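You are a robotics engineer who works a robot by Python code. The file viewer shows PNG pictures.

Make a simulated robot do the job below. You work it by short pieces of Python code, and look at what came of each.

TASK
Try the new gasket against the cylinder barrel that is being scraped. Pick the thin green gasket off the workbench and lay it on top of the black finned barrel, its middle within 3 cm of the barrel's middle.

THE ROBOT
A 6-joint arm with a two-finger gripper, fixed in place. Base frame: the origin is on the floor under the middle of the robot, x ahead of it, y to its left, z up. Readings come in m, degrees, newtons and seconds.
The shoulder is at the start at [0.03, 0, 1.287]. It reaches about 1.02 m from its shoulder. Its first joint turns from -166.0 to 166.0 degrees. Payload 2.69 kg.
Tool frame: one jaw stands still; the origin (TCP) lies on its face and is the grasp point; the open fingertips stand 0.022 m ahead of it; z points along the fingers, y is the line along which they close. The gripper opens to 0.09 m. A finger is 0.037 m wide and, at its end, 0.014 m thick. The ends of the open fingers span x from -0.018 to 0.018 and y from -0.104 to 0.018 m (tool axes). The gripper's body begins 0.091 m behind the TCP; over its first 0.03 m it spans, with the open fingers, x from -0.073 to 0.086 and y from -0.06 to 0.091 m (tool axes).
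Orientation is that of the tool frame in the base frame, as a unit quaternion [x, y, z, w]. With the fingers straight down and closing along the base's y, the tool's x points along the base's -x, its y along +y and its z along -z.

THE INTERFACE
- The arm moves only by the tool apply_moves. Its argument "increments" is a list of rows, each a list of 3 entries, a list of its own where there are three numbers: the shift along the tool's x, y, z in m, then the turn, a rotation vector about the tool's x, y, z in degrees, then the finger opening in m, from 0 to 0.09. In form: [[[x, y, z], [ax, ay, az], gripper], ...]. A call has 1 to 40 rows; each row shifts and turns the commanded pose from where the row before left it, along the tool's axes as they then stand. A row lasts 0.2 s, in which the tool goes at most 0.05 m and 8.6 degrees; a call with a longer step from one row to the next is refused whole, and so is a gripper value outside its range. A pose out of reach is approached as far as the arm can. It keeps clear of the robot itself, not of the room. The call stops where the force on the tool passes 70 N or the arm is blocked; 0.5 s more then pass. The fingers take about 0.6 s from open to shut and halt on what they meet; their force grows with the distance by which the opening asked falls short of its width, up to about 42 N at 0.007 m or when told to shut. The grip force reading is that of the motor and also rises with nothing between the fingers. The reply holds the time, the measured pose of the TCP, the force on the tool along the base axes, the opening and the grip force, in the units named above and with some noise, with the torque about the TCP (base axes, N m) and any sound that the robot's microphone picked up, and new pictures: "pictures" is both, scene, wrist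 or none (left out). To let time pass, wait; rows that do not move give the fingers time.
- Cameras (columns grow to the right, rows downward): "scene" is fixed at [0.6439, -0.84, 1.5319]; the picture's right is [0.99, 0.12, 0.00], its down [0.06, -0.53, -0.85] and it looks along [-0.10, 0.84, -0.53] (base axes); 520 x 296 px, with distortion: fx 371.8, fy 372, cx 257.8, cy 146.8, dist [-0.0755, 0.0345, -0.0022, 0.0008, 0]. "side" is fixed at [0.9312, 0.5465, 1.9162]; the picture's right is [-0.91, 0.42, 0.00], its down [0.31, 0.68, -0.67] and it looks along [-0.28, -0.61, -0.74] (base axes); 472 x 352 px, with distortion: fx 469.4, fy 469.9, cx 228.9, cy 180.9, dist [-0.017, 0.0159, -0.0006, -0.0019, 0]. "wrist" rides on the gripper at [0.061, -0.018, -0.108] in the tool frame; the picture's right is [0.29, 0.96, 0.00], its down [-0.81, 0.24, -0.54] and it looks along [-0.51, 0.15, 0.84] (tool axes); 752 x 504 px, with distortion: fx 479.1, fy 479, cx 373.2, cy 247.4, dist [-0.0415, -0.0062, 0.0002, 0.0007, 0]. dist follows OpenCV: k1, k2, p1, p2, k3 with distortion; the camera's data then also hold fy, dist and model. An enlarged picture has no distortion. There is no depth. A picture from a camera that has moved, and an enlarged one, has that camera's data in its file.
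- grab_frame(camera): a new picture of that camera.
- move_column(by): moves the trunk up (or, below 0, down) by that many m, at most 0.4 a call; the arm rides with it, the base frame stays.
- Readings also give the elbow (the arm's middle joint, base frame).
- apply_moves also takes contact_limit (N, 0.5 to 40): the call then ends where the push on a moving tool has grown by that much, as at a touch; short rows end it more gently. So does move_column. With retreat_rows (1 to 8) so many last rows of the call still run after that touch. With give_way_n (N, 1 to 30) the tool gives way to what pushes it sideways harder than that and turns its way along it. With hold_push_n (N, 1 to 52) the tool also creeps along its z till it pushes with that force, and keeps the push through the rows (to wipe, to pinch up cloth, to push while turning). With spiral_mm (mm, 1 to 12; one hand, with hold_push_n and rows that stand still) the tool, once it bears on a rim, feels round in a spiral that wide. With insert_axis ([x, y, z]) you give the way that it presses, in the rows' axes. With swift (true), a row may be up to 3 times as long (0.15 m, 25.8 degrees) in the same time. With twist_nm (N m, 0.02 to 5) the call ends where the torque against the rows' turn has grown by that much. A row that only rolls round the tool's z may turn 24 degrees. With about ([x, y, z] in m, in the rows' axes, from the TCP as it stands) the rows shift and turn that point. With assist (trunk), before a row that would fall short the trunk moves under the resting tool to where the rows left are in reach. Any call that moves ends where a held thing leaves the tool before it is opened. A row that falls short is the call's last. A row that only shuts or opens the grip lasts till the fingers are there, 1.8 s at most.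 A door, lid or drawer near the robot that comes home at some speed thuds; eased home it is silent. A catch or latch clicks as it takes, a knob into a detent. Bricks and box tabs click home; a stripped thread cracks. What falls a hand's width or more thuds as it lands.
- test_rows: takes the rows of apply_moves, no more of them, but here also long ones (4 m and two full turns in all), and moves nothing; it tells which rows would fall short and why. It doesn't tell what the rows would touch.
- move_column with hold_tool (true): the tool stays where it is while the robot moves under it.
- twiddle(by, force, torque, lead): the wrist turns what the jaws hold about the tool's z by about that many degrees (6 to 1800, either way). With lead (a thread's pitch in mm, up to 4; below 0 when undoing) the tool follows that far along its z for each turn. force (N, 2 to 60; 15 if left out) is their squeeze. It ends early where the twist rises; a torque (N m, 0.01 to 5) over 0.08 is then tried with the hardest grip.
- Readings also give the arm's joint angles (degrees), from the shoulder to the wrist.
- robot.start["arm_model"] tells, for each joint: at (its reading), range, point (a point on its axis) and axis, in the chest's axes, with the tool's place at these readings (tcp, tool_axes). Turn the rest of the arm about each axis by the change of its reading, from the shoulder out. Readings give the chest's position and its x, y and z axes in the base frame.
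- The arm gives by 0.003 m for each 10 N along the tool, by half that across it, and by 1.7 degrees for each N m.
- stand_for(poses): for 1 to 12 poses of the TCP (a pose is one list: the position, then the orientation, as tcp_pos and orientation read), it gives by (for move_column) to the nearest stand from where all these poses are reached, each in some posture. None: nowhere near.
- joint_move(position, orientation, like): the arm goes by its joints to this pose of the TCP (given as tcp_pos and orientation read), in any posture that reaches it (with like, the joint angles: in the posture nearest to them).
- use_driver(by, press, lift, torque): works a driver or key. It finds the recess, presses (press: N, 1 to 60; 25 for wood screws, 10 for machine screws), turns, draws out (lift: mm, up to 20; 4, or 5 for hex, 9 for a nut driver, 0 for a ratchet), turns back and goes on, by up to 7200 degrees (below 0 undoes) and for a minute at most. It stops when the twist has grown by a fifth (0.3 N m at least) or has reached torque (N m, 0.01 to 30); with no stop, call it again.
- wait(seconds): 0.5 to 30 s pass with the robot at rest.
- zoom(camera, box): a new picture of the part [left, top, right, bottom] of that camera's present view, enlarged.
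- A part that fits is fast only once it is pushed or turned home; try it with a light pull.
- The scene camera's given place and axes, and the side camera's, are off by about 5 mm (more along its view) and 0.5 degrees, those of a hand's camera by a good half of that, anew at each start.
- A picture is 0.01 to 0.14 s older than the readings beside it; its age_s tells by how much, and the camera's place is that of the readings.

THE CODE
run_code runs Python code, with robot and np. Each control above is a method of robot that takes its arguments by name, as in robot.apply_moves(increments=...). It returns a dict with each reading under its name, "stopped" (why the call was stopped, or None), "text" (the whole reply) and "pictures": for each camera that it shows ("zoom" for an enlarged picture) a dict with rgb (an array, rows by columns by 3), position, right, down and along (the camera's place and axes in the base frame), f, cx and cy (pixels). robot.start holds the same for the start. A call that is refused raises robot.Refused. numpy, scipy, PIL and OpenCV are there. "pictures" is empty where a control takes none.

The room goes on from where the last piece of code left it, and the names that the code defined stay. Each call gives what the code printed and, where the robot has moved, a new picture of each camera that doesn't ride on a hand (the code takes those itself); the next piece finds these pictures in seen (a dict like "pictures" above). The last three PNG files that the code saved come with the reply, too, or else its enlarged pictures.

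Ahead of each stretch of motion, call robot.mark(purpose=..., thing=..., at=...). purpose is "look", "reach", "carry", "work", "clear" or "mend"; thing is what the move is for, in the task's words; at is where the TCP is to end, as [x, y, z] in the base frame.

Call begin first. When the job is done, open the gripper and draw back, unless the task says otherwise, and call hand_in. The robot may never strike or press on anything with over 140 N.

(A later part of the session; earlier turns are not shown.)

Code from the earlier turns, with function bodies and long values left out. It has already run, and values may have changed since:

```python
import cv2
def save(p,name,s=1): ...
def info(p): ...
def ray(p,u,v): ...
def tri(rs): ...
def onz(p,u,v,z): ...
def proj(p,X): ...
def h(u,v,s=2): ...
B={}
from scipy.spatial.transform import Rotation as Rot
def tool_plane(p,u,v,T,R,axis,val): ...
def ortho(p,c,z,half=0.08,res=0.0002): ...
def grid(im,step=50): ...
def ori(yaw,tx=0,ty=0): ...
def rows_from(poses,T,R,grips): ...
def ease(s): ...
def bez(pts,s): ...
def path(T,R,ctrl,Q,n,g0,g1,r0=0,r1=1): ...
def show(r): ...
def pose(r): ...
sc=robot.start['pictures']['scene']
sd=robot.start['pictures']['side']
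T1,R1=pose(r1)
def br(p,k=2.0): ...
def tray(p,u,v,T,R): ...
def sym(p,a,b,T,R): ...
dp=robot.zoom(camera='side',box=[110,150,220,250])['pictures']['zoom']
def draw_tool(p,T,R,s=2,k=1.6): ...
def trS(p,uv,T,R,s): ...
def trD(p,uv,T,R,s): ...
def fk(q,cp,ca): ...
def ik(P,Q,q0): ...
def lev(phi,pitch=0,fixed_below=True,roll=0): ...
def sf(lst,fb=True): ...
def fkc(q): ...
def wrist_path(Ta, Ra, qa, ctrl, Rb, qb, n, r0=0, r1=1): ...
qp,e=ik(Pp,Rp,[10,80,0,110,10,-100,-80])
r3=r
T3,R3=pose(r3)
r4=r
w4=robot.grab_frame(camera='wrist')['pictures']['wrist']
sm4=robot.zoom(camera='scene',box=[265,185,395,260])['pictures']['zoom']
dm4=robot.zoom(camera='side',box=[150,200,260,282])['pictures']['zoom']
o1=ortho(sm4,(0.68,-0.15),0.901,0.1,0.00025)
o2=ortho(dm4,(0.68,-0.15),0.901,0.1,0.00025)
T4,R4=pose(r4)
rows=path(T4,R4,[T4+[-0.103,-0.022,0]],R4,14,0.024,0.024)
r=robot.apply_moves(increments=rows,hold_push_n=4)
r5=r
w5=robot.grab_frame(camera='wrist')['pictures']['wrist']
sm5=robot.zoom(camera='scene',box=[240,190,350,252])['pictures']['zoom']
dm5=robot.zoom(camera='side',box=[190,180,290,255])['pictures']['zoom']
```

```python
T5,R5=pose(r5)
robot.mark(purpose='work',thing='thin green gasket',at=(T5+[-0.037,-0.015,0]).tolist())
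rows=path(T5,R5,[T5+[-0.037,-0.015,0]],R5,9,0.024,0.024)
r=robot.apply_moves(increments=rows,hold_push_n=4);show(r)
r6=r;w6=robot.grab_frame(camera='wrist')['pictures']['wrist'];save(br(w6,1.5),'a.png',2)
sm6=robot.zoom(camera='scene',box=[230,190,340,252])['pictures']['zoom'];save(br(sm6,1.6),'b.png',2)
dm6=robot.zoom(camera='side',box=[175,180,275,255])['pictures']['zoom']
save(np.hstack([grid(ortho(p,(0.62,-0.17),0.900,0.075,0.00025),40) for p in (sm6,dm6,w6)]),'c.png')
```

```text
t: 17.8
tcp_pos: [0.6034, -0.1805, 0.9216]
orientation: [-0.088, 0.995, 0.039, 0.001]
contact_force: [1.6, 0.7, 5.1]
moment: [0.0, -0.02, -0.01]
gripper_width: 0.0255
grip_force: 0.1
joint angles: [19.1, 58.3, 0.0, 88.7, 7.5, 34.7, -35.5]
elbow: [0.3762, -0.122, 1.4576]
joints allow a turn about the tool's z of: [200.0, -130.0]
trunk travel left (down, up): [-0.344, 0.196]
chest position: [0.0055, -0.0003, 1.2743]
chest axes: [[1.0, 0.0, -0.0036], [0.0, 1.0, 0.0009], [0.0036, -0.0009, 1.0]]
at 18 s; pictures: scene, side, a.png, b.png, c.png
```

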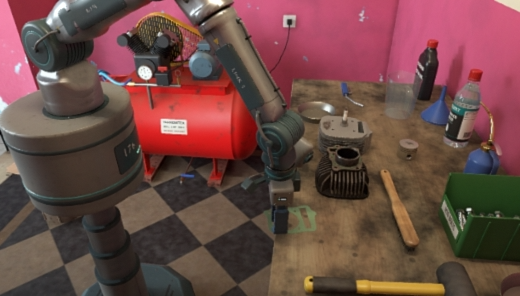

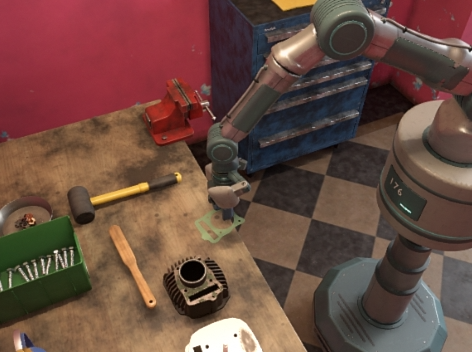

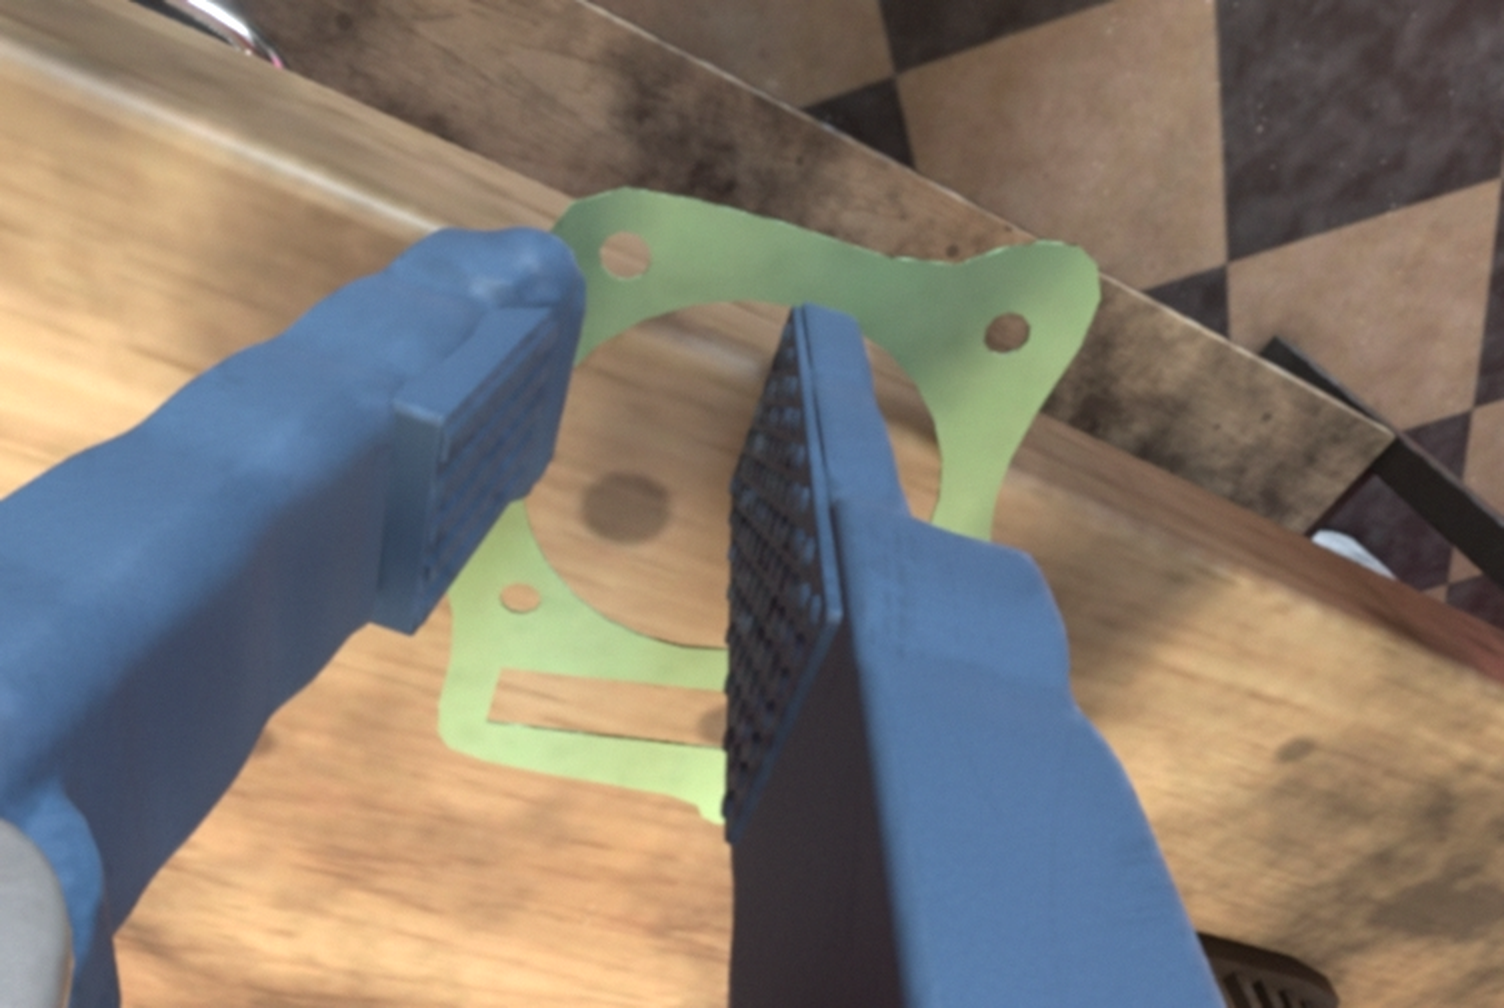

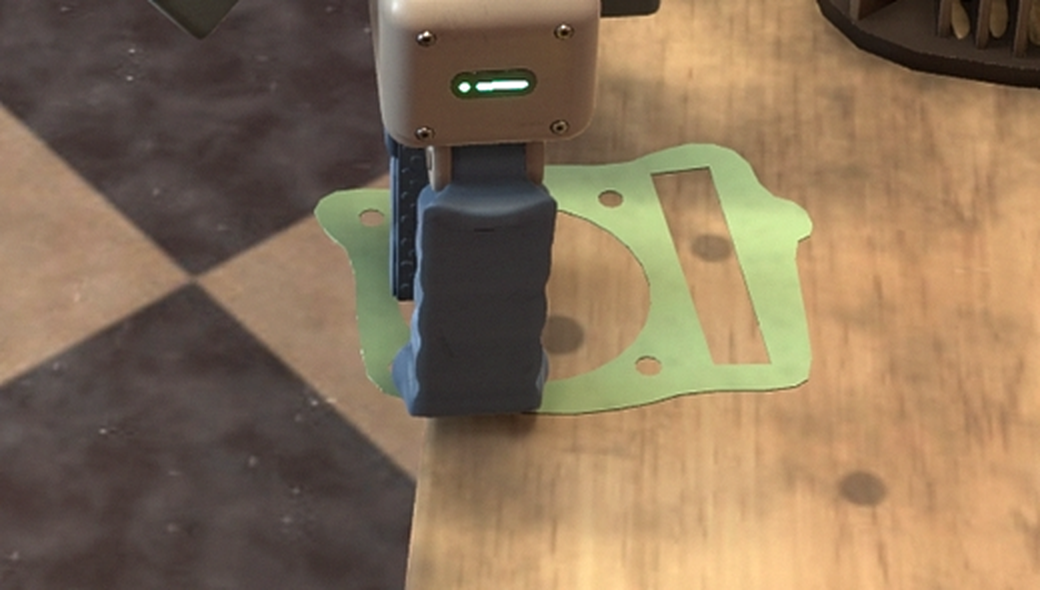

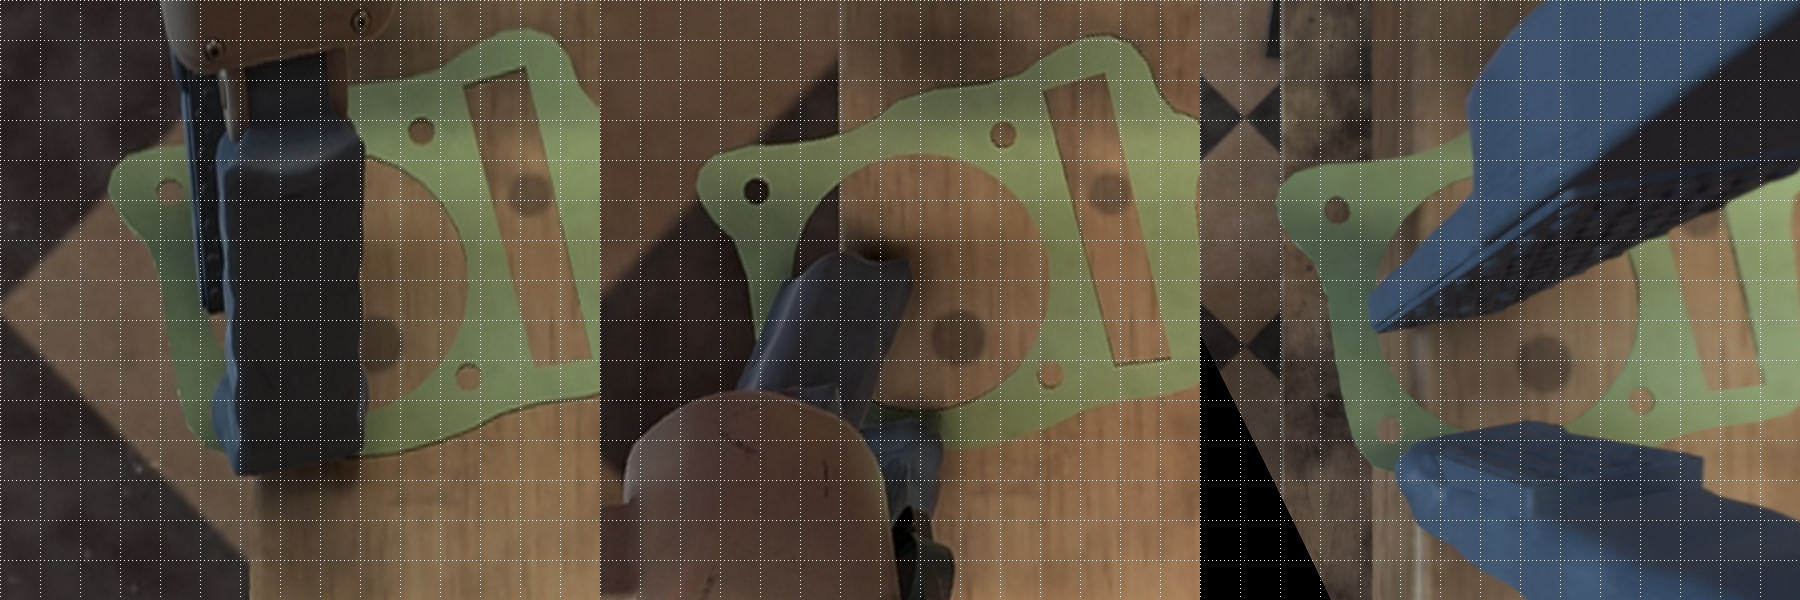

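```python
T6,R6=pose(r6);cp,ca=r6['chest position'],r6['chest axes']
def boxpts(x,y,z,n=5): return np.array([[a,b,c] for a in np.linspace(*x,n) for b in np.linspace(*y,n) for c in np.linspace(*z,n)])
HAND={'fix':np.r_[boxpts((-.016,.016),(0,.018),(-.025,.022)),boxpts((-.018,.018),(0,.035),(-.09,-.025))],
'mov':boxpts((-.018,.018),(-.06,-.025),(-.09,.022)),'body':boxpts((-.05,.05),(-.06,.045),(-.29,-.091)),
'cam':boxpts((.04,.086),(-.04,0),(-.135,-.091)),'pod':boxpts((-.085,.01),(.03,.108),(-.185,-.10))}
def dbox(P,lo,hi): return np.linalg.norm(np.maximum(0,np.maximum(np.array(lo)-P,P-np.array(hi))),axis=1).min()
OBS={'bench':((0.6,-.8,.8),(1.3,.7,.9)),'gasket':((.563,-.215,.899),(.7,-.105,.901)),'barrel':((.70,-.076,.9),(.84,.085,.997))}
def clear(ps,obs=OBS):
    out={}
    for o,(lo,hi) in obs.items():
        out[o]={k:round(min(dbox(P+Q.apply(v),lo,hi) for P,Q in ps),3) for k,v in HAND.items()}
    return out
PHI=-22;Rg=lev(PHI);zg_=Rg.apply([0,0,1])
ear=np.array([0.5746,-0.1483,0.900]);Pg=ear+zg_*(0.014-0.022)
Pp=Pg-0.040*zg_+[0,0,-0.005];Rp=lev(PHI,3)
qp,e=ik(Pp,Rp,qp);print(Pg,Pp,qp,e)
ps,qs=wrist_path(T6,R6,r6['joint angles'],[T6+[0,0,0.075],Pp+[-0.012,0,0.10],Pp],Rp,qp,30,0.1,1.0)
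rows=rows_from(ps,T6,R6,[0.024]*len(ps))
print(max(np.linalg.norm(r[0]) for r in rows),max(np.linalg.norm(r[1]) for r in rows))
for i in range(0,30,2): print(i,ps[i][0],np.round(qs[i]),{o:min(v.values()) for o,v in clear(ps[i:i+1]).items()})
print(robot.test_rows(increments=rows+rows_from([(Pg,Rg)],Pp,Rp,[0.024]))['text'])
```

```text
[ 0.5672 -0.1453  0.9   ] [ 0.5301 -0.1303  0.895 ] [   8.8857   86.1884    0.      119.4325   14.1383 -111.9559  -83.8335] 4.243291698933821e-06
0.008166266925964645 5.449051200567412
0 [ 0.6034 -0.1805  0.9223] [ 19.  59.   0.  88.   8.  35. -36.] {'bench': np.float64(0.0), 'gasket': np.float64(0.0), 'barrel': np.float64(0.044)}
2 [ 0.6032 -0.1804  0.9277] [ 19.  58.   0.  89.   8.  35. -36.] {'bench': np.float64(0.001), 'gasket': np.float64(0.002), 'barrel': np.float64(0.049)}
4 [ 0.6021 -0.1797  0.937 ] [ 19.  56.   0.  91.   8.  32. -36.] {'bench': np.float64(0.011), 'gasket': np.float64(0.011), 'barrel': np.float64(0.059)}
6 [ 0.599  -0.1779  0.9482] [ 19.  53.   0.  96.   8.  26. -38.] {'bench': np.float64(0.024), 'gasket': np.float64(0.023), 'barrel': np.float64(0.076)}
8 [ 0.5933 -0.1745  0.9593] [ 18.  50.   0. 103.   8.  16. -42.] {'bench': np.float64(0.037), 'gasket': np.float64(0.032), 'barrel': np.float64(0.095)}
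10 [ 0.5848 -0.1694  0.9682] [ 17.  47.   0. 111.   9.   4. -46.] {'bench': np.float64(0.046), 'gasket': np.float64(0.039), 'barrel': np.float64(0.116)}
12 [ 0.5741 -0.1628  0.9735] [ 16.  45.   0. 119.  10. -11. -50.] {'bench': np.float64(0.053), 'gasket': np.float64(0.042), 'barrel': np.float64(0.128)}
14 [ 0.5622 -0.1554  0.9739] [ 15.  45.   0. 125.  10. -26. -56.] {'bench': np.float64(0.057), 'gasket': np.float64(0.042), 'barrel': np.float64(0.135)}
16 [ 0.5508 -0.148   0.9692] [ 13.  48.   0. 130.  11. -43. -61.] {'bench': np.float64(0.057), 'gasket': np.float64(0.039), 'barrel': np.float64(0.141)}
18 [ 0.5411 -0.1415  0.9596] [ 11.  54.   0. 133.  12. -59. -66.] {'bench': np.float64(0.055), 'gasket': np.float64(0.034), 'barrel': np.float64(0.143)}
20 [ 0.5341 -0.1363  0.9462] [ 10.  61.   0. 134.  12. -74. -71.] {'bench': np.float64(0.052), 'gasket': np.float64(0.025), 'barrel': np.float64(0.143)}
22 [ 0.5302 -0.1329  0.9308] [  9.  69.   0. 132.  13. -87. -76.] {'bench': np.float64(0.049), 'gasket': np.float64(0.014), 'barrel': np.float64(0.143)}
24 [ 0.529  -0.1311  0.9156] [  9.  76.   0. 128.  14. -99. -79.] {'bench': np.float64(0.046), 'gasket': np.float64(0.01), 'barrel': np.float64(0.144)}
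26 [ 0.5293 -0.1304  0.9032] [   9.   82.    0.  123.   14. -107.  -82.] {'bench': np.float64(0.044), 'gasket': np.float64(0.007), 'barrel': np.float64(0.146)}
28 [ 0.53   -0.1303  0.896 ] [   9.   86.    0.  120.   14. -111.  -84.] {'bench': np.float64(0.044), 'gasket': np.float64(0.008), 'barrel': np.float64(0.147)}
every row is in reach
at 18 s; pictures: scene, side
```

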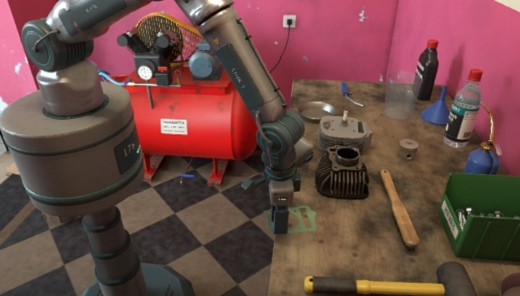

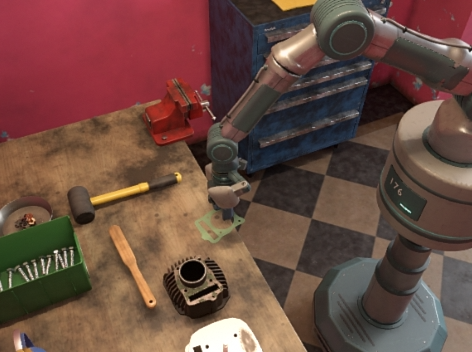

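```python
robot.mark(purpose='reach',thing='thin green gasket',at=Pg.tolist())
r=robot.apply_moves(increments=rows);show(r)
r7=r;T7,R7=pose(r7);print(T7-Pp,(Rp.inv()*R7).as_rotvec(degrees=True))
w7=robot.grab_frame(camera='wrist')['pictures']['wrist'];save(br(w7,1.5),'a.png',2)
sm7=robot.zoom(camera='scene',box=[215,185,325,247])['pictures']['zoom'];save(br(sm7,1.6),'b.png',2)
dm7=robot.zoom(camera='side',box=[185,180,285,255])['pictures']['zoom']
save(np.hstack([grid(ortho(p,(0.60,-0.16),0.900,0.075,0.00025),40) for p in (sm7,dm7,w7)]),'c.png')
```

```text
t: 24.9
tcp_pos: [0.5315, -0.129, 0.8929]
orientation: [-0.406, 0.601, -0.569, 0.386]
contact_force: [0.2, -0.7, -0.8]
moment: [0.01, 0.0, -0.01]
gripper_width: 0.0255
grip_force: 0.1
joint angles: [8.2, 86.3, 0.0, 119.5, 14.8, -112.1, -83.4]
elbow: [0.4332, -0.0555, 1.2602]
joints allow a turn about the tool's z of: [140.0, -80.0]
trunk travel left (down, up): [-0.344, 0.196]
chest position: [0.0045, -0.0014, 1.2752]
chest axes: [[1.0, 0.0, -0.0032], [0.0, 1.0, 0.0005], [0.0032, -0.0005, 1.0]]
[ 0.0014  0.0013 -0.0021] [-0.058  -0.1926  0.1015]
at 25 s; pictures: scene, side, a.png, b.png, c.png
```

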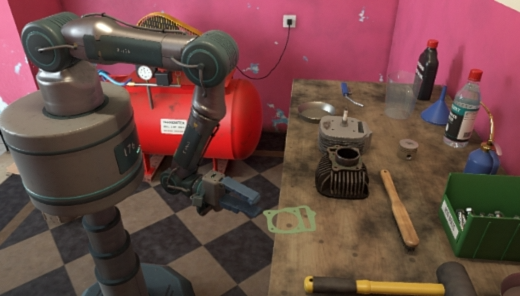

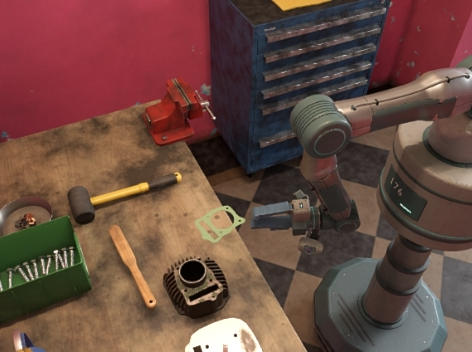

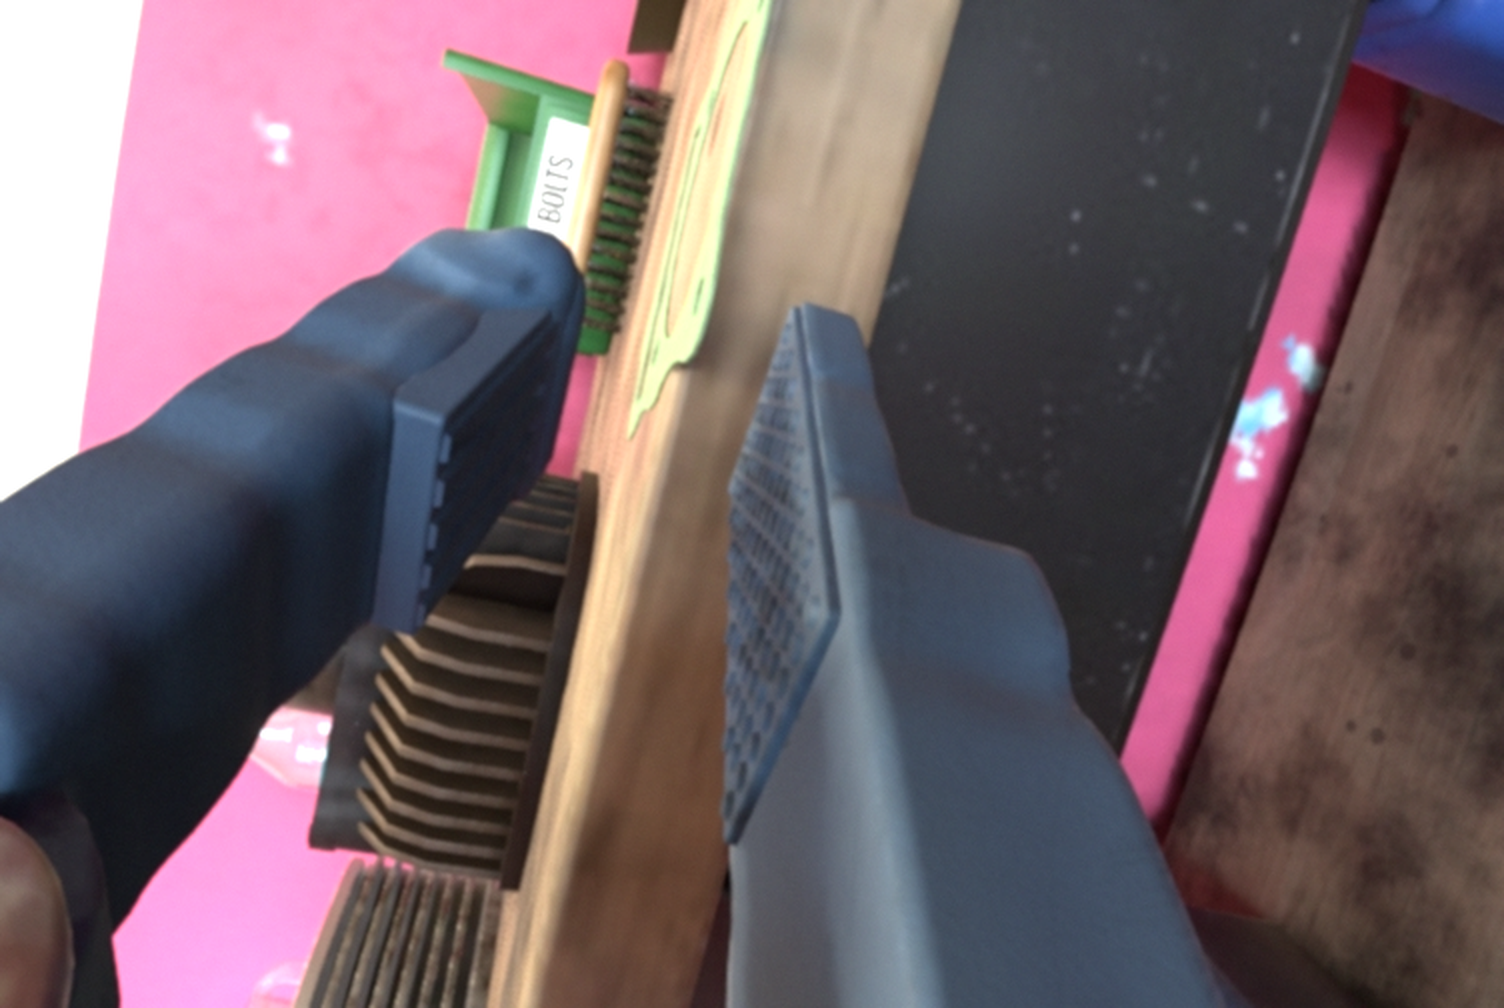

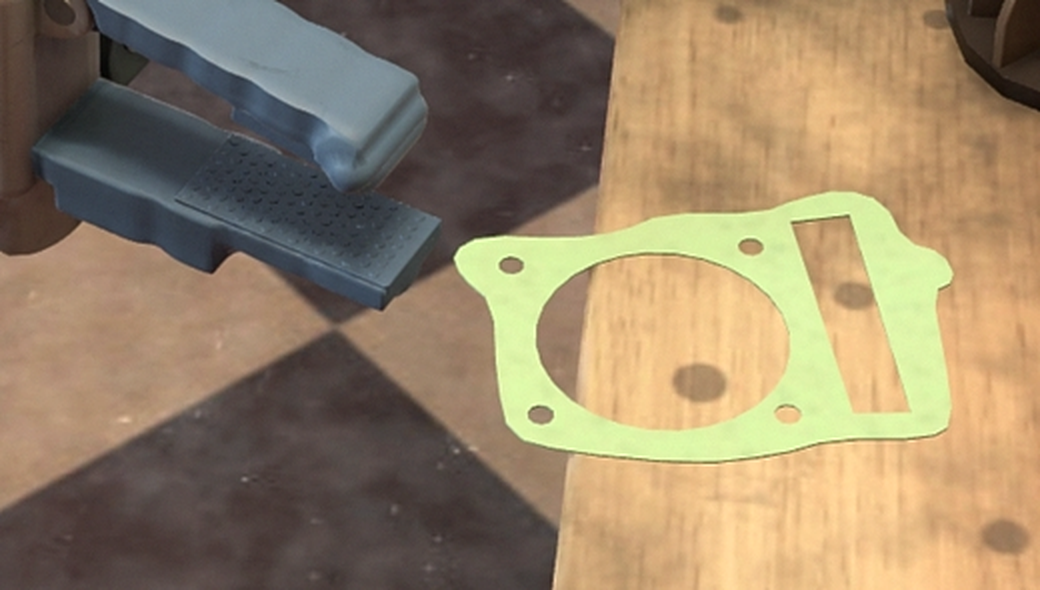

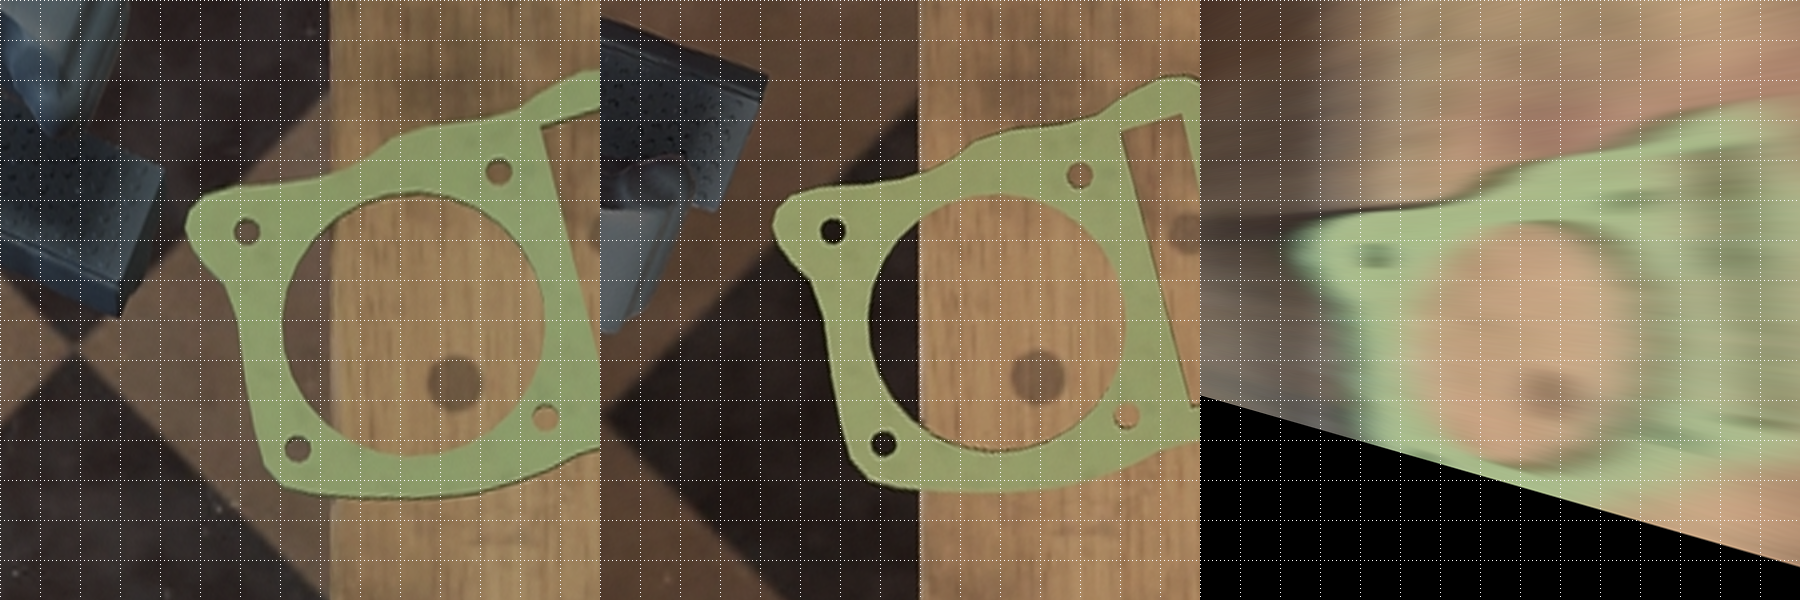

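```python
def oray(p,c,z,half,res,u,v):
    n=int(2*half/res);X=np.array([c[0]+(u-n/2)*res,c[1]-(v-n/2)*res,z]);d=X-p['position'];return np.array(p['position']),d/np.linalg.norm(d)
def otri(a,b,ps=(sm7,dm7),c=(0.60,-0.16),z=0.9,half=0.075,res=0.00025):
    return tri([oray(ps[0],c,z,half,res,*a),oray(ps[1],c,z,half,res,*b)])[0]
cL=otri((163,170),(160,100));cR=otri((120,290),(113,213));hA=otri((247,231),(233,231));bc=otri((414,323),(397,323));et=otri((187,222),(175,221))
tipm=(cL+cR)/2;tipk=T7+R7.apply([0,0.0015,0.022])
print(cL,cR,'tip',tipm,'kin',tipk,'off',tipm-tipk)
off=tipm-tipk
print('A',hA-off,'bore',bc-off,'eartip',et-off,'edge',otri((330,230),(319,230))-off)
for k,X in (('A',hA),('bore',bc),('eartip',et)): print(k,Rg.inv().apply(X-off-Pg))
```

```text
[ 0.5631 -0.1161  0.8905] [ 0.5515 -0.1452  0.8894] tip [ 0.5573 -0.1307  0.8899] kin [ 0.5518 -0.1371  0.8902] off [ 0.0055  0.0065 -0.0003]
A [ 0.5797 -0.1489  0.9006] bore [ 0.621  -0.1719  0.9007] eartip [ 0.5649 -0.1465  0.9004] edge [ 0.6007 -0.1488  0.9006]
A [-0.0013 -0.0006  0.0129]
bore [ 0.0045 -0.0007  0.0599]
eartip [ 0.002  -0.0004 -0.0017]
at 25 s; pictures: none, as the robot has not moved
```

```python
Pg2=Pg+0.001*zg_+[0,0,0.0005]
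robot.mark(purpose='reach',thing='thin green gasket',at=Pg2.tolist())
rows=path(T7,R7,[T7+0.03*zg_+[0,0,0.002],Pg2+[0,0,-0.005],Pg2],Rg,9,0.024,0.014,0,0.7)
r=robot.apply_moves(increments=rows);show(r)
r8=r;T8,R8=pose(r8);print(T8-Pg2,(Rg.inv()*R8).as_rotvec(degrees=True))
ok=r['stopped'] is None and np.linalg.norm((T8-Pg2)[:2])<0.003 and -0.0012<(T8-Pg2)[2]<0.002
if ok:
    r=robot.apply_moves(increments=[[[0,0,0],[0,0,0],0.0]]);show(r);r8=r;T8,R8=pose(r8)
w8=robot.grab_frame(camera='wrist')['pictures']['wrist'];save(br(w8,1.3),'a.png',2)
sm8=robot.zoom(camera='scene',box=[215,185,325,247])['pictures']['zoom'];save(br(sm8,1.4),'b.png',2)
dm8=robot.zoom(camera='side',box=[185,180,285,255])['pictures']['zoom'];save(br(dm8,1.4),'c.png',2)
```

```text
t: 26.8
tcp_pos: [0.5661, -0.1466, 0.9007]
orientation: [0.395, -0.586, 0.587, -0.395]
contact_force: [0.1, -0.2, -0.4]
moment: [-0.02, 0.01, -0.02]
gripper_width: 0.0158
grip_force: 0.1
joint angles: [10.4, 85.4, 0.0, 114.3, 12.3, -109.4, -85.9]
elbow: [0.4316, -0.0703, 1.2692]
joints allow a turn about the tool's z of: [150.0, -80.0]
trunk travel left (down, up): [-0.344, 0.196]
chest position: [0.0046, -0.0015, 1.2752]
chest axes: [[1.0, 0.0, -0.0033], [0.0, 1.0, 0.0006], [0.0033, -0.0006, 1.0]]
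[-0.002  -0.0009  0.0002] [ 0.0672  0.0805 -0.0453]
t: 27.6
tcp_pos: [0.5667, -0.1471, 0.9011]
orientation: [0.396, -0.586, 0.587, -0.394]
contact_force: [0.0, 0.7, 0.0]
mean force: [0.04, -0.05, 0.02]
moment: [-0.04, 0.01, 0.0]
gripper_width: 0.0009
grip_force: 37.0
joint angles: [10.3, 85.3, 0.0, 114.5, 12.3, -109.4, -85.9]
elbow: [0.4316, -0.0703, 1.2692]
joints allow a turn about the tool's z of: [150.0, -80.0]
trunk travel left (down, up): [-0.344, 0.196]
chest position: [0.0046, -0.0015, 1.2752]
chest axes: [[1.0, 0.0, -0.0033], [0.0, 1.0, 0.0006], [0.0033, -0.0006, 1.0]]
at 28 s; pictures: scene, side, a.png, b.png, c.png
```

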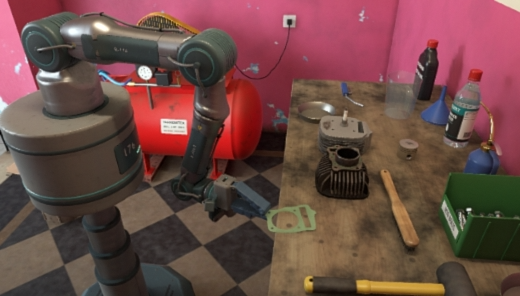

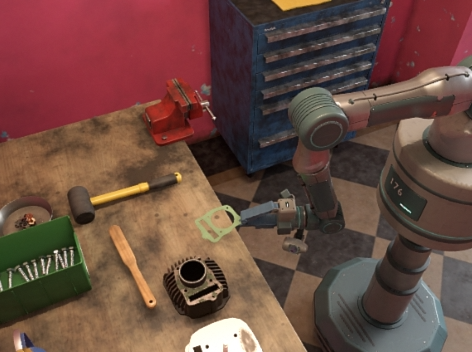

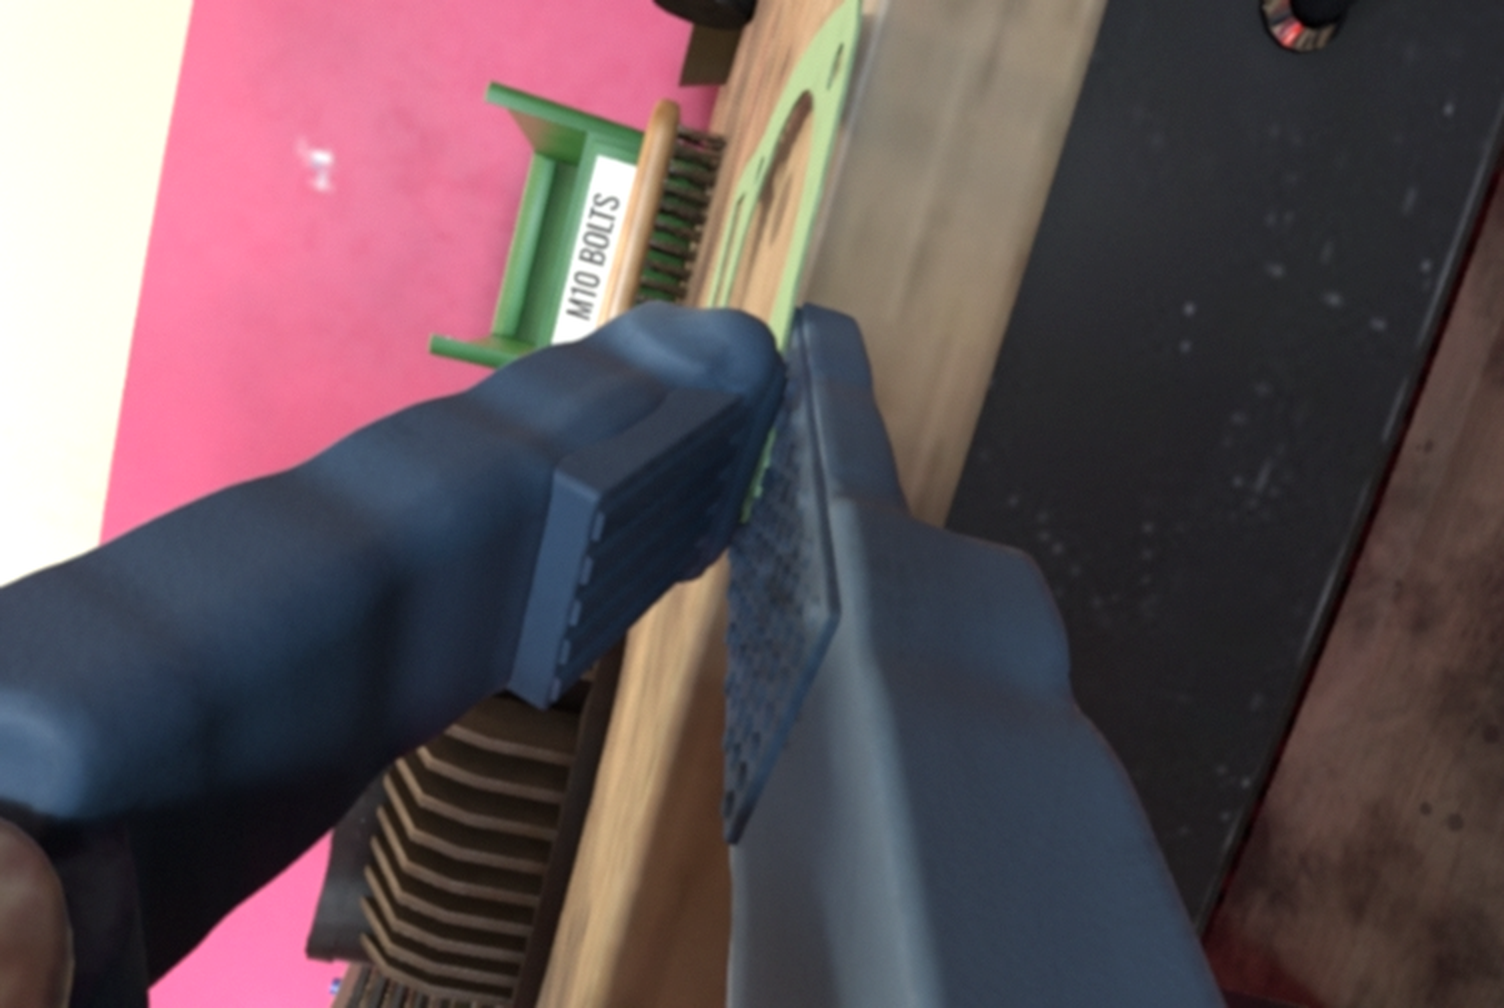

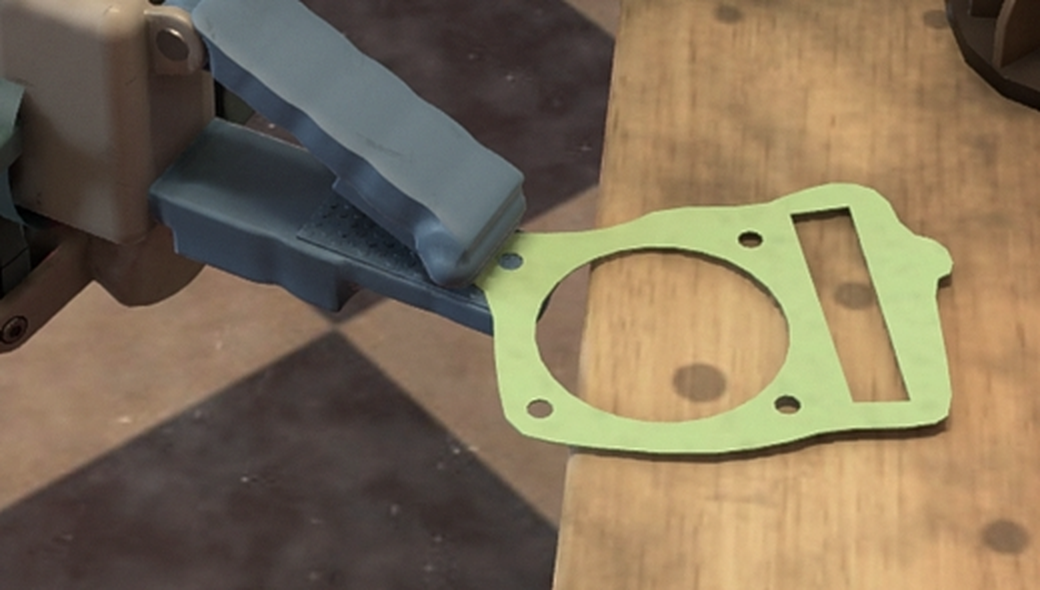

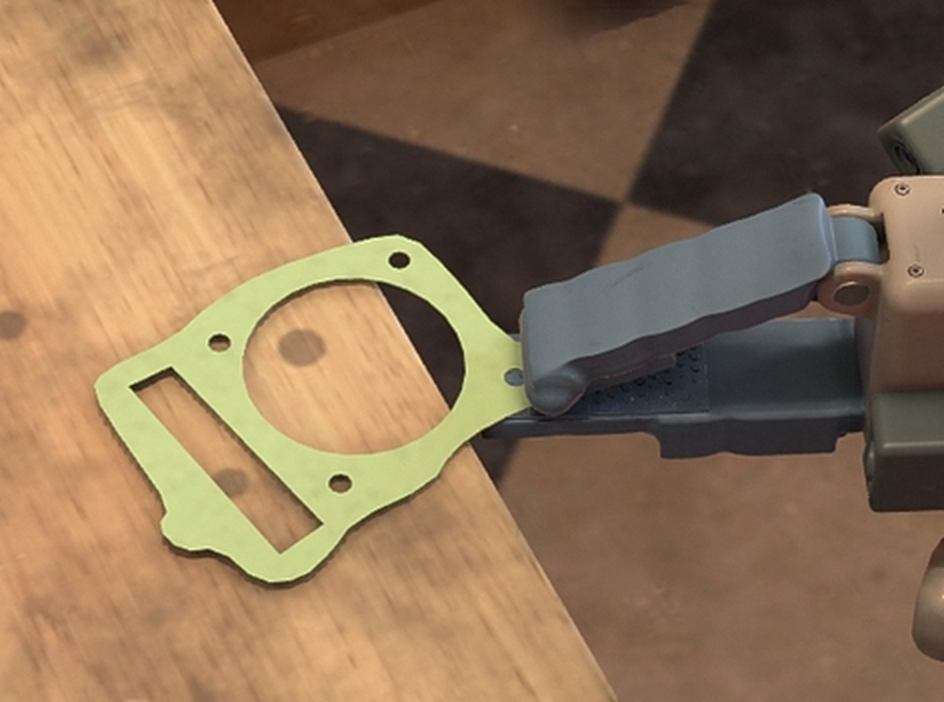

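```python
pr={'A':((511,261),(514,377)),'B':((750,239),(340,483)),'C':((788,404),(219,342)),'D':((539,408),(399,260))}
Hh={k:tri([ray(sm8,*h(*a)),ray(dm8,*h(*b))])[0] for k,(a,b) in pr.items()}
Ht={k:R8.inv().apply(v-off-T8) for k,v in Hh.items()}
for k in Hh: print(k,Hh[k],Ht[k])
def draw_hand(p,T,R,s=2,k=1.6,o=np.zeros(3)):
    im=cv2.resize(br(p,k),None,fx=s,fy=s,interpolation=cv2.INTER_CUBIC)
    pts=np.array([[x,y,z] for x in(-.085,.01) for y in (.03,.108) for z in (-.185,-.10)])
    uv=(proj(p,T+o+R.apply(pts))*s).astype(int)
    for i in range(8):
        for j in range(i):
            if bin(i^j).count('1')==1: cv2.line(im,tuple(map(int,uv[i])),tuple(map(int,uv[j])),(255,255,0),1)
    return im
sp8=robot.zoom(camera='scene',box=[160,165,290,240])['pictures']['zoom']
dp8=robot.zoom(camera='side',box=[235,180,345,262])['pictures']['zoom']
save(draw_hand(sp8,T8,R8,k=2.2,o=np.array([0.0075,0.0065,0])),'a.png');save(draw_hand(dp8,T8,R8,k=2,o=np.array([0.004,0.0065,0])),'b.png')
save(draw_hand(dp,T1,R1,o=np.array([0.003,0.0065,0])),'c.png')
```

```text
A [ 0.5851 -0.1425  0.9016] [-0.0031 -0.0008  0.0126]
B [ 0.6472 -0.1281  0.9035] [-0.0399 -0.0028  0.0648]
C [ 0.6589 -0.1887  0.9035] [ 0.012  -0.0027  0.0984]
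D [ 0.5973 -0.1959  0.9015] [ 0.0418 -0.0006  0.0441]
at 28 s; pictures: a.png, b.png, c.png
```

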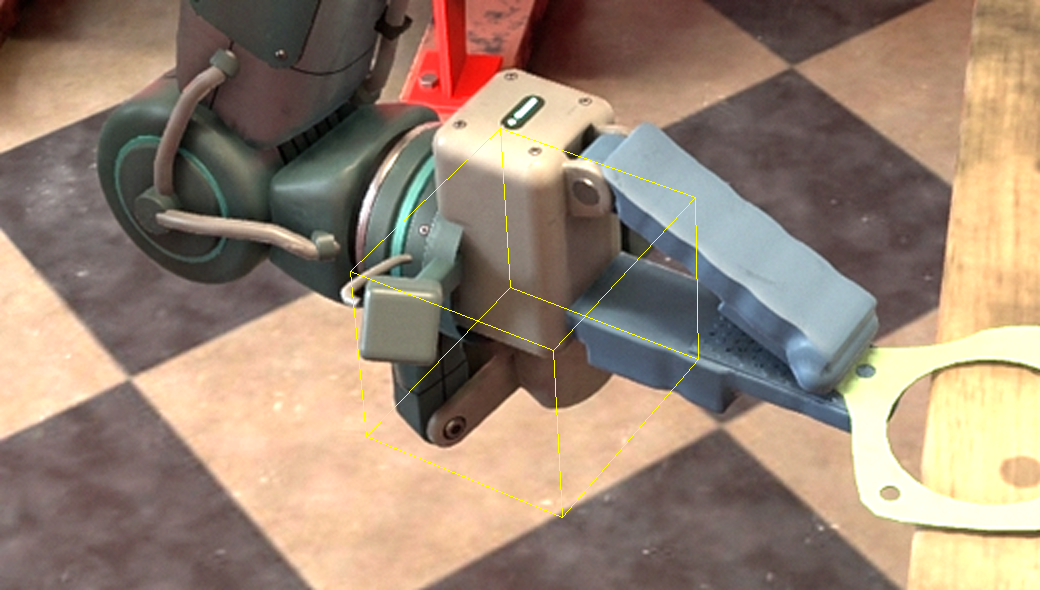

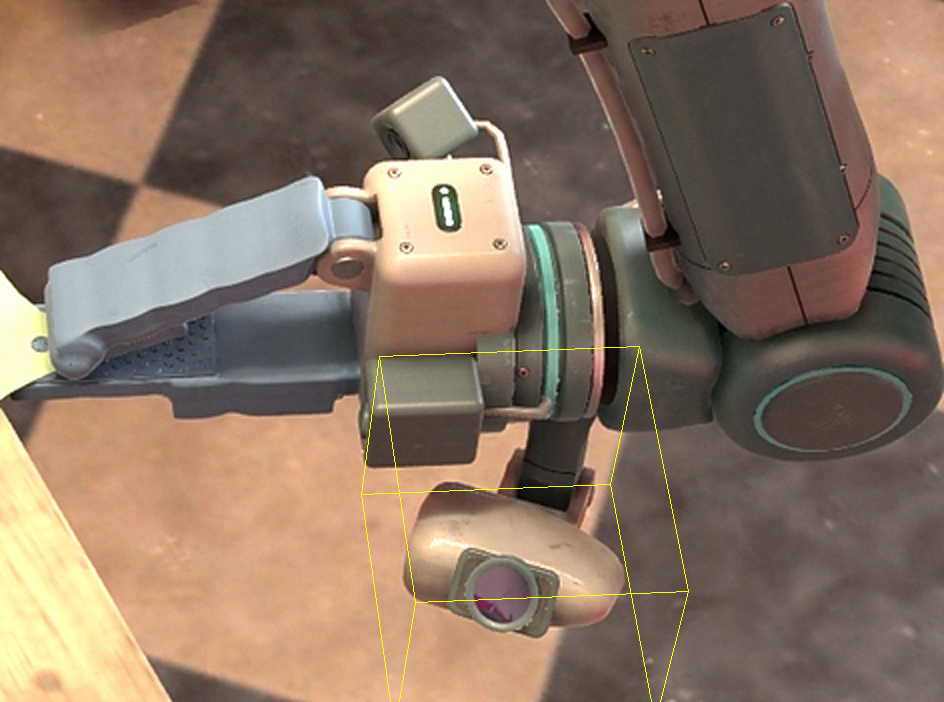

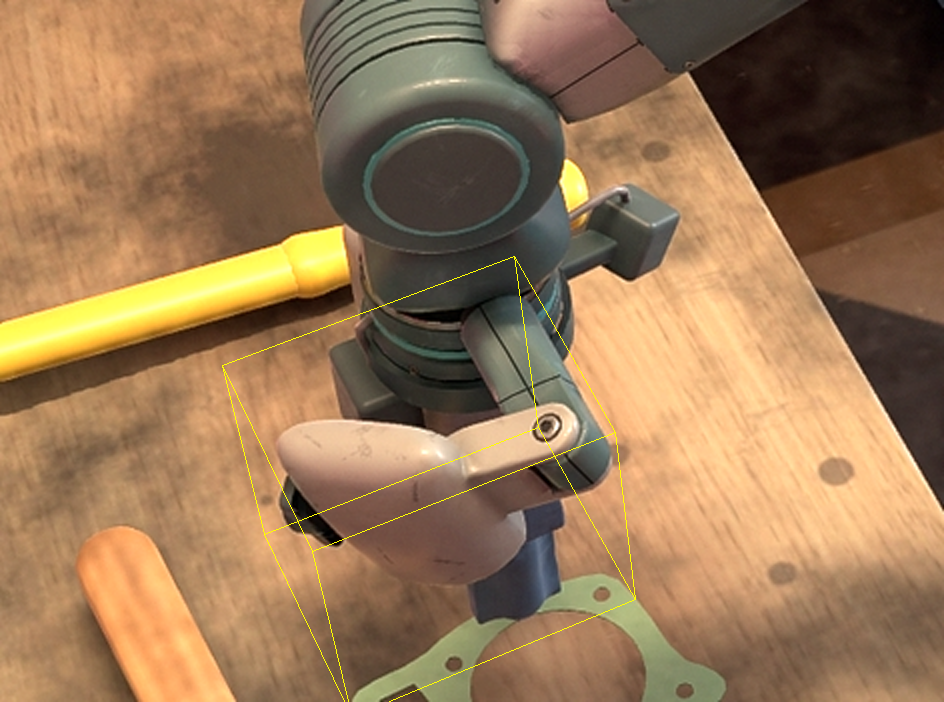

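```python
def kabsch(P,Q):
    P=np.array(P);Q=np.array(Q);R,_=Rot.align_vectors(Q-Q.mean(0),P-P.mean(0));return R,Q.mean(0)-R.apply(P.mean(0))
# gasket model (bore centre at origin), from the flat gasket
Gm={'A':otri((247,231),(233,231)),'B':otri((499,171),(480,175)),'C':otri((546,417),(526,415)),'D':otri((298,448),(283,443))}
Gm={k:np.r_[(v-bc)[:2],0] for k,v in Gm.items()}
Rgt,tgt=kabsch([Gm[k] for k in 'ABCD'],[Ht[k] for k in 'ABCD']);print('bore in tool',tgt)
Rgb,tgb=kabsch([Gm[k] for k in 'ABD'],[np.r_[B[k][:2],0] for k in 'ABD']);print('on barrel',Rgb.as_rotvec(degrees=True),tgb)
PHI2=PHI+Rgb.as_rotvec(degrees=True)[2]-(R8*Rgt).as_rotvec(degrees=True)[2];print(PHI2)
Rpl=lev(PHI2,8)
SL=np.array([0.7766,0.0066,0.997])-off
Ppl=SL-Rpl.apply(tgt);Ppl[2]=0.997;print('place',Ppl,'gasket',(Rpl*Rgt).as_euler('ZYX',degrees=True))
Ph=Ppl+[0,0,0.024]
HAND['mov']=boxpts((-.018,.018),(-.05,0),(-.09,.015))
HAND['gasket']=Rgt.apply(boxpts((-.058,.076),(-.045,.064),(0,0),9))+tgt
ps9=[];n=28;rv=(R8.inv()*Rpl).as_rotvec()
ctrl=[T8,T8+[0,0,0.15],Ph+[-0.05,-0.03,0.075],Ph]
for i in range(1,n+1):
    ps9.append((bez(ctrl,ease(i/n)),R8*Rot.from_rotvec(rv*ease(np.clip((i/n-0.15)/0.8,0,1)))))
obs={k:OBS[k] for k in('bench','barrel')};obs['head']=((.68,.13,.9),(.84,.3,1.0));obs['hammer']=((.66,-.38,.9),(.98,-.33,.935))
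for i in range(0,n,2):
    c=clear(ps9[i:i+1],obs);print(i,ps9[i][0],{o:(min(v,key=v.get),float(min(v.values()))) for o,v in c.items()})
rows=rows_from(ps9,T8,R8,[0.0]*n)
print(max(np.linalg.norm(r[0]) for r in rows),max(np.linalg.norm(r[1]) for r in rows))
print(robot.test_rows(increments=rows+rows_from([(Ppl,Rpl),(Ppl-0.07*Rpl.apply([0,0,1]),Rpl)],Ph,Rpl,[0,0]))['text'])
print('plug',tri([ray(sc,345,112),ray(sd,226,346)]))
```

```text
bore in tool [ 0.0027 -0.0018  0.0595]
on barrel [ 0.      0.     79.7504] [0.7766 0.0067 0.    ]
57.720411788573486
place [ 0.7373 -0.0484  0.997 ] gasket [79.922   5.6293  3.5552]
0 [ 0.5667 -0.1471  0.9028] {'bench': ('gasket', 0.004), 'barrel': ('gasket', 0.032), 'head': ('gasket', 0.238), 'hammer': ('gasket', 0.113)}
2 [ 0.5671 -0.1469  0.9152] {'bench': ('fix', 0.007), 'barrel': ('gasket', 0.032), 'head': ('pod', 0.237), 'hammer': ('gasket', 0.113)}
4 [ 0.5692 -0.1457  0.9368] {'bench': ('fix', 0.019), 'barrel': ('gasket', 0.03), 'head': ('pod', 0.235), 'hammer': ('gasket', 0.115)}
6 [ 0.5748 -0.1425  0.9637] {'bench': ('fix', 0.045), 'barrel': ('gasket', 0.02), 'head': ('gasket', 0.226), 'hammer': ('gasket', 0.126)}
8 [ 0.5854 -0.1364  0.9918] {'bench': ('fix', 0.067), 'barrel': ('gasket', 0.0), 'head': ('gasket', 0.206), 'hammer': ('gasket', 0.145)}
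10 [ 0.6013 -0.1273  1.0175] {'bench': ('fix', 0.086), 'barrel': ('gasket', 0.02), 'head': ('gasket', 0.182), 'hammer': ('gasket', 0.164)}
12 [ 0.6218 -0.1156  1.0379] {'bench': ('pod', 0.089), 'barrel': ('gasket', 0.038), 'head': ('gasket', 0.155), 'hammer': ('gasket', 0.183)}
14 [ 0.6451 -0.1022  1.0511] {'bench': ('pod', 0.074), 'barrel': ('gasket', 0.049), 'head': ('gasket', 0.13), 'hammer': ('cam', 0.191)}
16 [ 0.6689 -0.0884  1.0565] {'bench': ('pod', 0.062), 'barrel': ('fix', 0.042), 'head': ('gasket', 0.108), 'hammer': ('body', 0.184)}
18 [ 0.691  -0.0757  1.0547] {'bench': ('pod', 0.058), 'barrel': ('fix', 0.037), 'head': ('gasket', 0.088), 'hammer': ('body', 0.166)}
20 [ 0.7094 -0.0649  1.0474] {'bench': ('pod', 0.052), 'barrel': ('fix', 0.024), 'head': ('gasket', 0.071), 'hammer': ('body', 0.139)}
22 [ 0.7233 -0.0568  1.0374] {'bench': ('pod', 0.043), 'barrel': ('fix', 0.009), 'head': ('gasket', 0.058), 'hammer': ('body', 0.113)}
24 [ 0.7323 -0.0514  1.0278] {'bench': ('pod', 0.035), 'barrel': ('fix', 0.0), 'head': ('gasket', 0.05), 'hammer': ('body', 0.096)}
26 [ 0.7367 -0.0488  1.0218] {'bench': ('pod', 0.029), 'barrel': ('fix', 0.0), 'head': ('gasket', 0.046), 'hammer': ('body', 0.09)}
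0.0158338191019592 5.361181482396656
every row is in reach
plug (array([0.7827, 0.2046, 1.0208]), [np.float64(0.0022452114606149975), np.float64(0.0022452114606151797)])
at 28 s; pictures: scene, side
```

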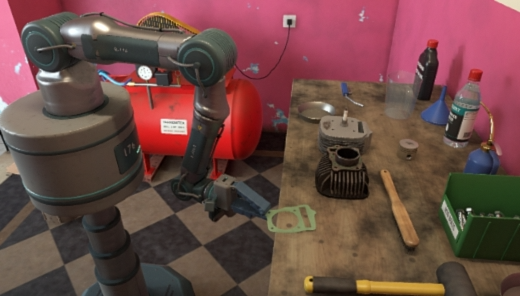

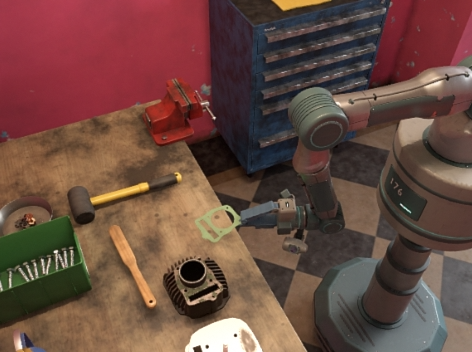

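```python
ps9=[(bez(ctrl,ease(i/n)),R8*Rot.from_rotvec(rv*ease(np.clip((i/n-0.22)/0.76,0,1)))) for i in range(1,n+1)]
rows=rows_from(ps9,T8,R8,[0.0]*n)
tt=robot.test_rows(increments=rows)['text'];print(tt)
if 'every row' in tt:
    robot.mark(purpose='carry',thing='thin green gasket',at=Ppl.tolist())
    r=robot.apply_moves(increments=rows);show(r)
    r9=r;T9,R9=pose(r9);print(T9-Ph,(Rpl.inv()*R9).as_rotvec(degrees=True))
    w9=robot.grab_frame(camera='wrist')['pictures']['wrist'];save(br(w9,1.3),'a.png',2)
    sm9=robot.zoom(camera='scene',box=[305,128,390,176])['pictures']['zoom'];save(br(sm9,1.4),'b.png',2)
    dm9=robot.zoom(camera='side',box=[153,243,235,305])['pictures']['zoom'];save(br(dm9,1.4),'c.png',2)
```

```text
every row is in reach
t: 33.6
tcp_pos: [0.7381, -0.0489, 1.023]
orientation: [0.724, -0.208, 0.182, -0.632]
contact_force: [-0.5, -0.1, 0.0]
moment: [-0.01, 0.04, 0.06]
gripper_width: 0.0009
grip_force: 36.9
joint angles: [23.1, 73.0, 0.0, 75.6, -86.2, -78.6, -58.6]
elbow: [0.3962, -0.1573, 1.3568]
joints allow a turn about the tool's z of: [230.0, -110.0]
trunk travel left (down, up): [-0.344, 0.196]
chest position: [0.0047, -0.0014, 1.2747]
chest axes: [[1.0, 0.0, -0.0039], [0.0, 1.0, 0.0013], [0.0039, -0.0013, 1.0]]
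[ 0.0008 -0.0005  0.002 ] [ 0.2476 -0.1837 -0.0615]
at 34 s; pictures: scene, side, a.png, b.png, c.png
```

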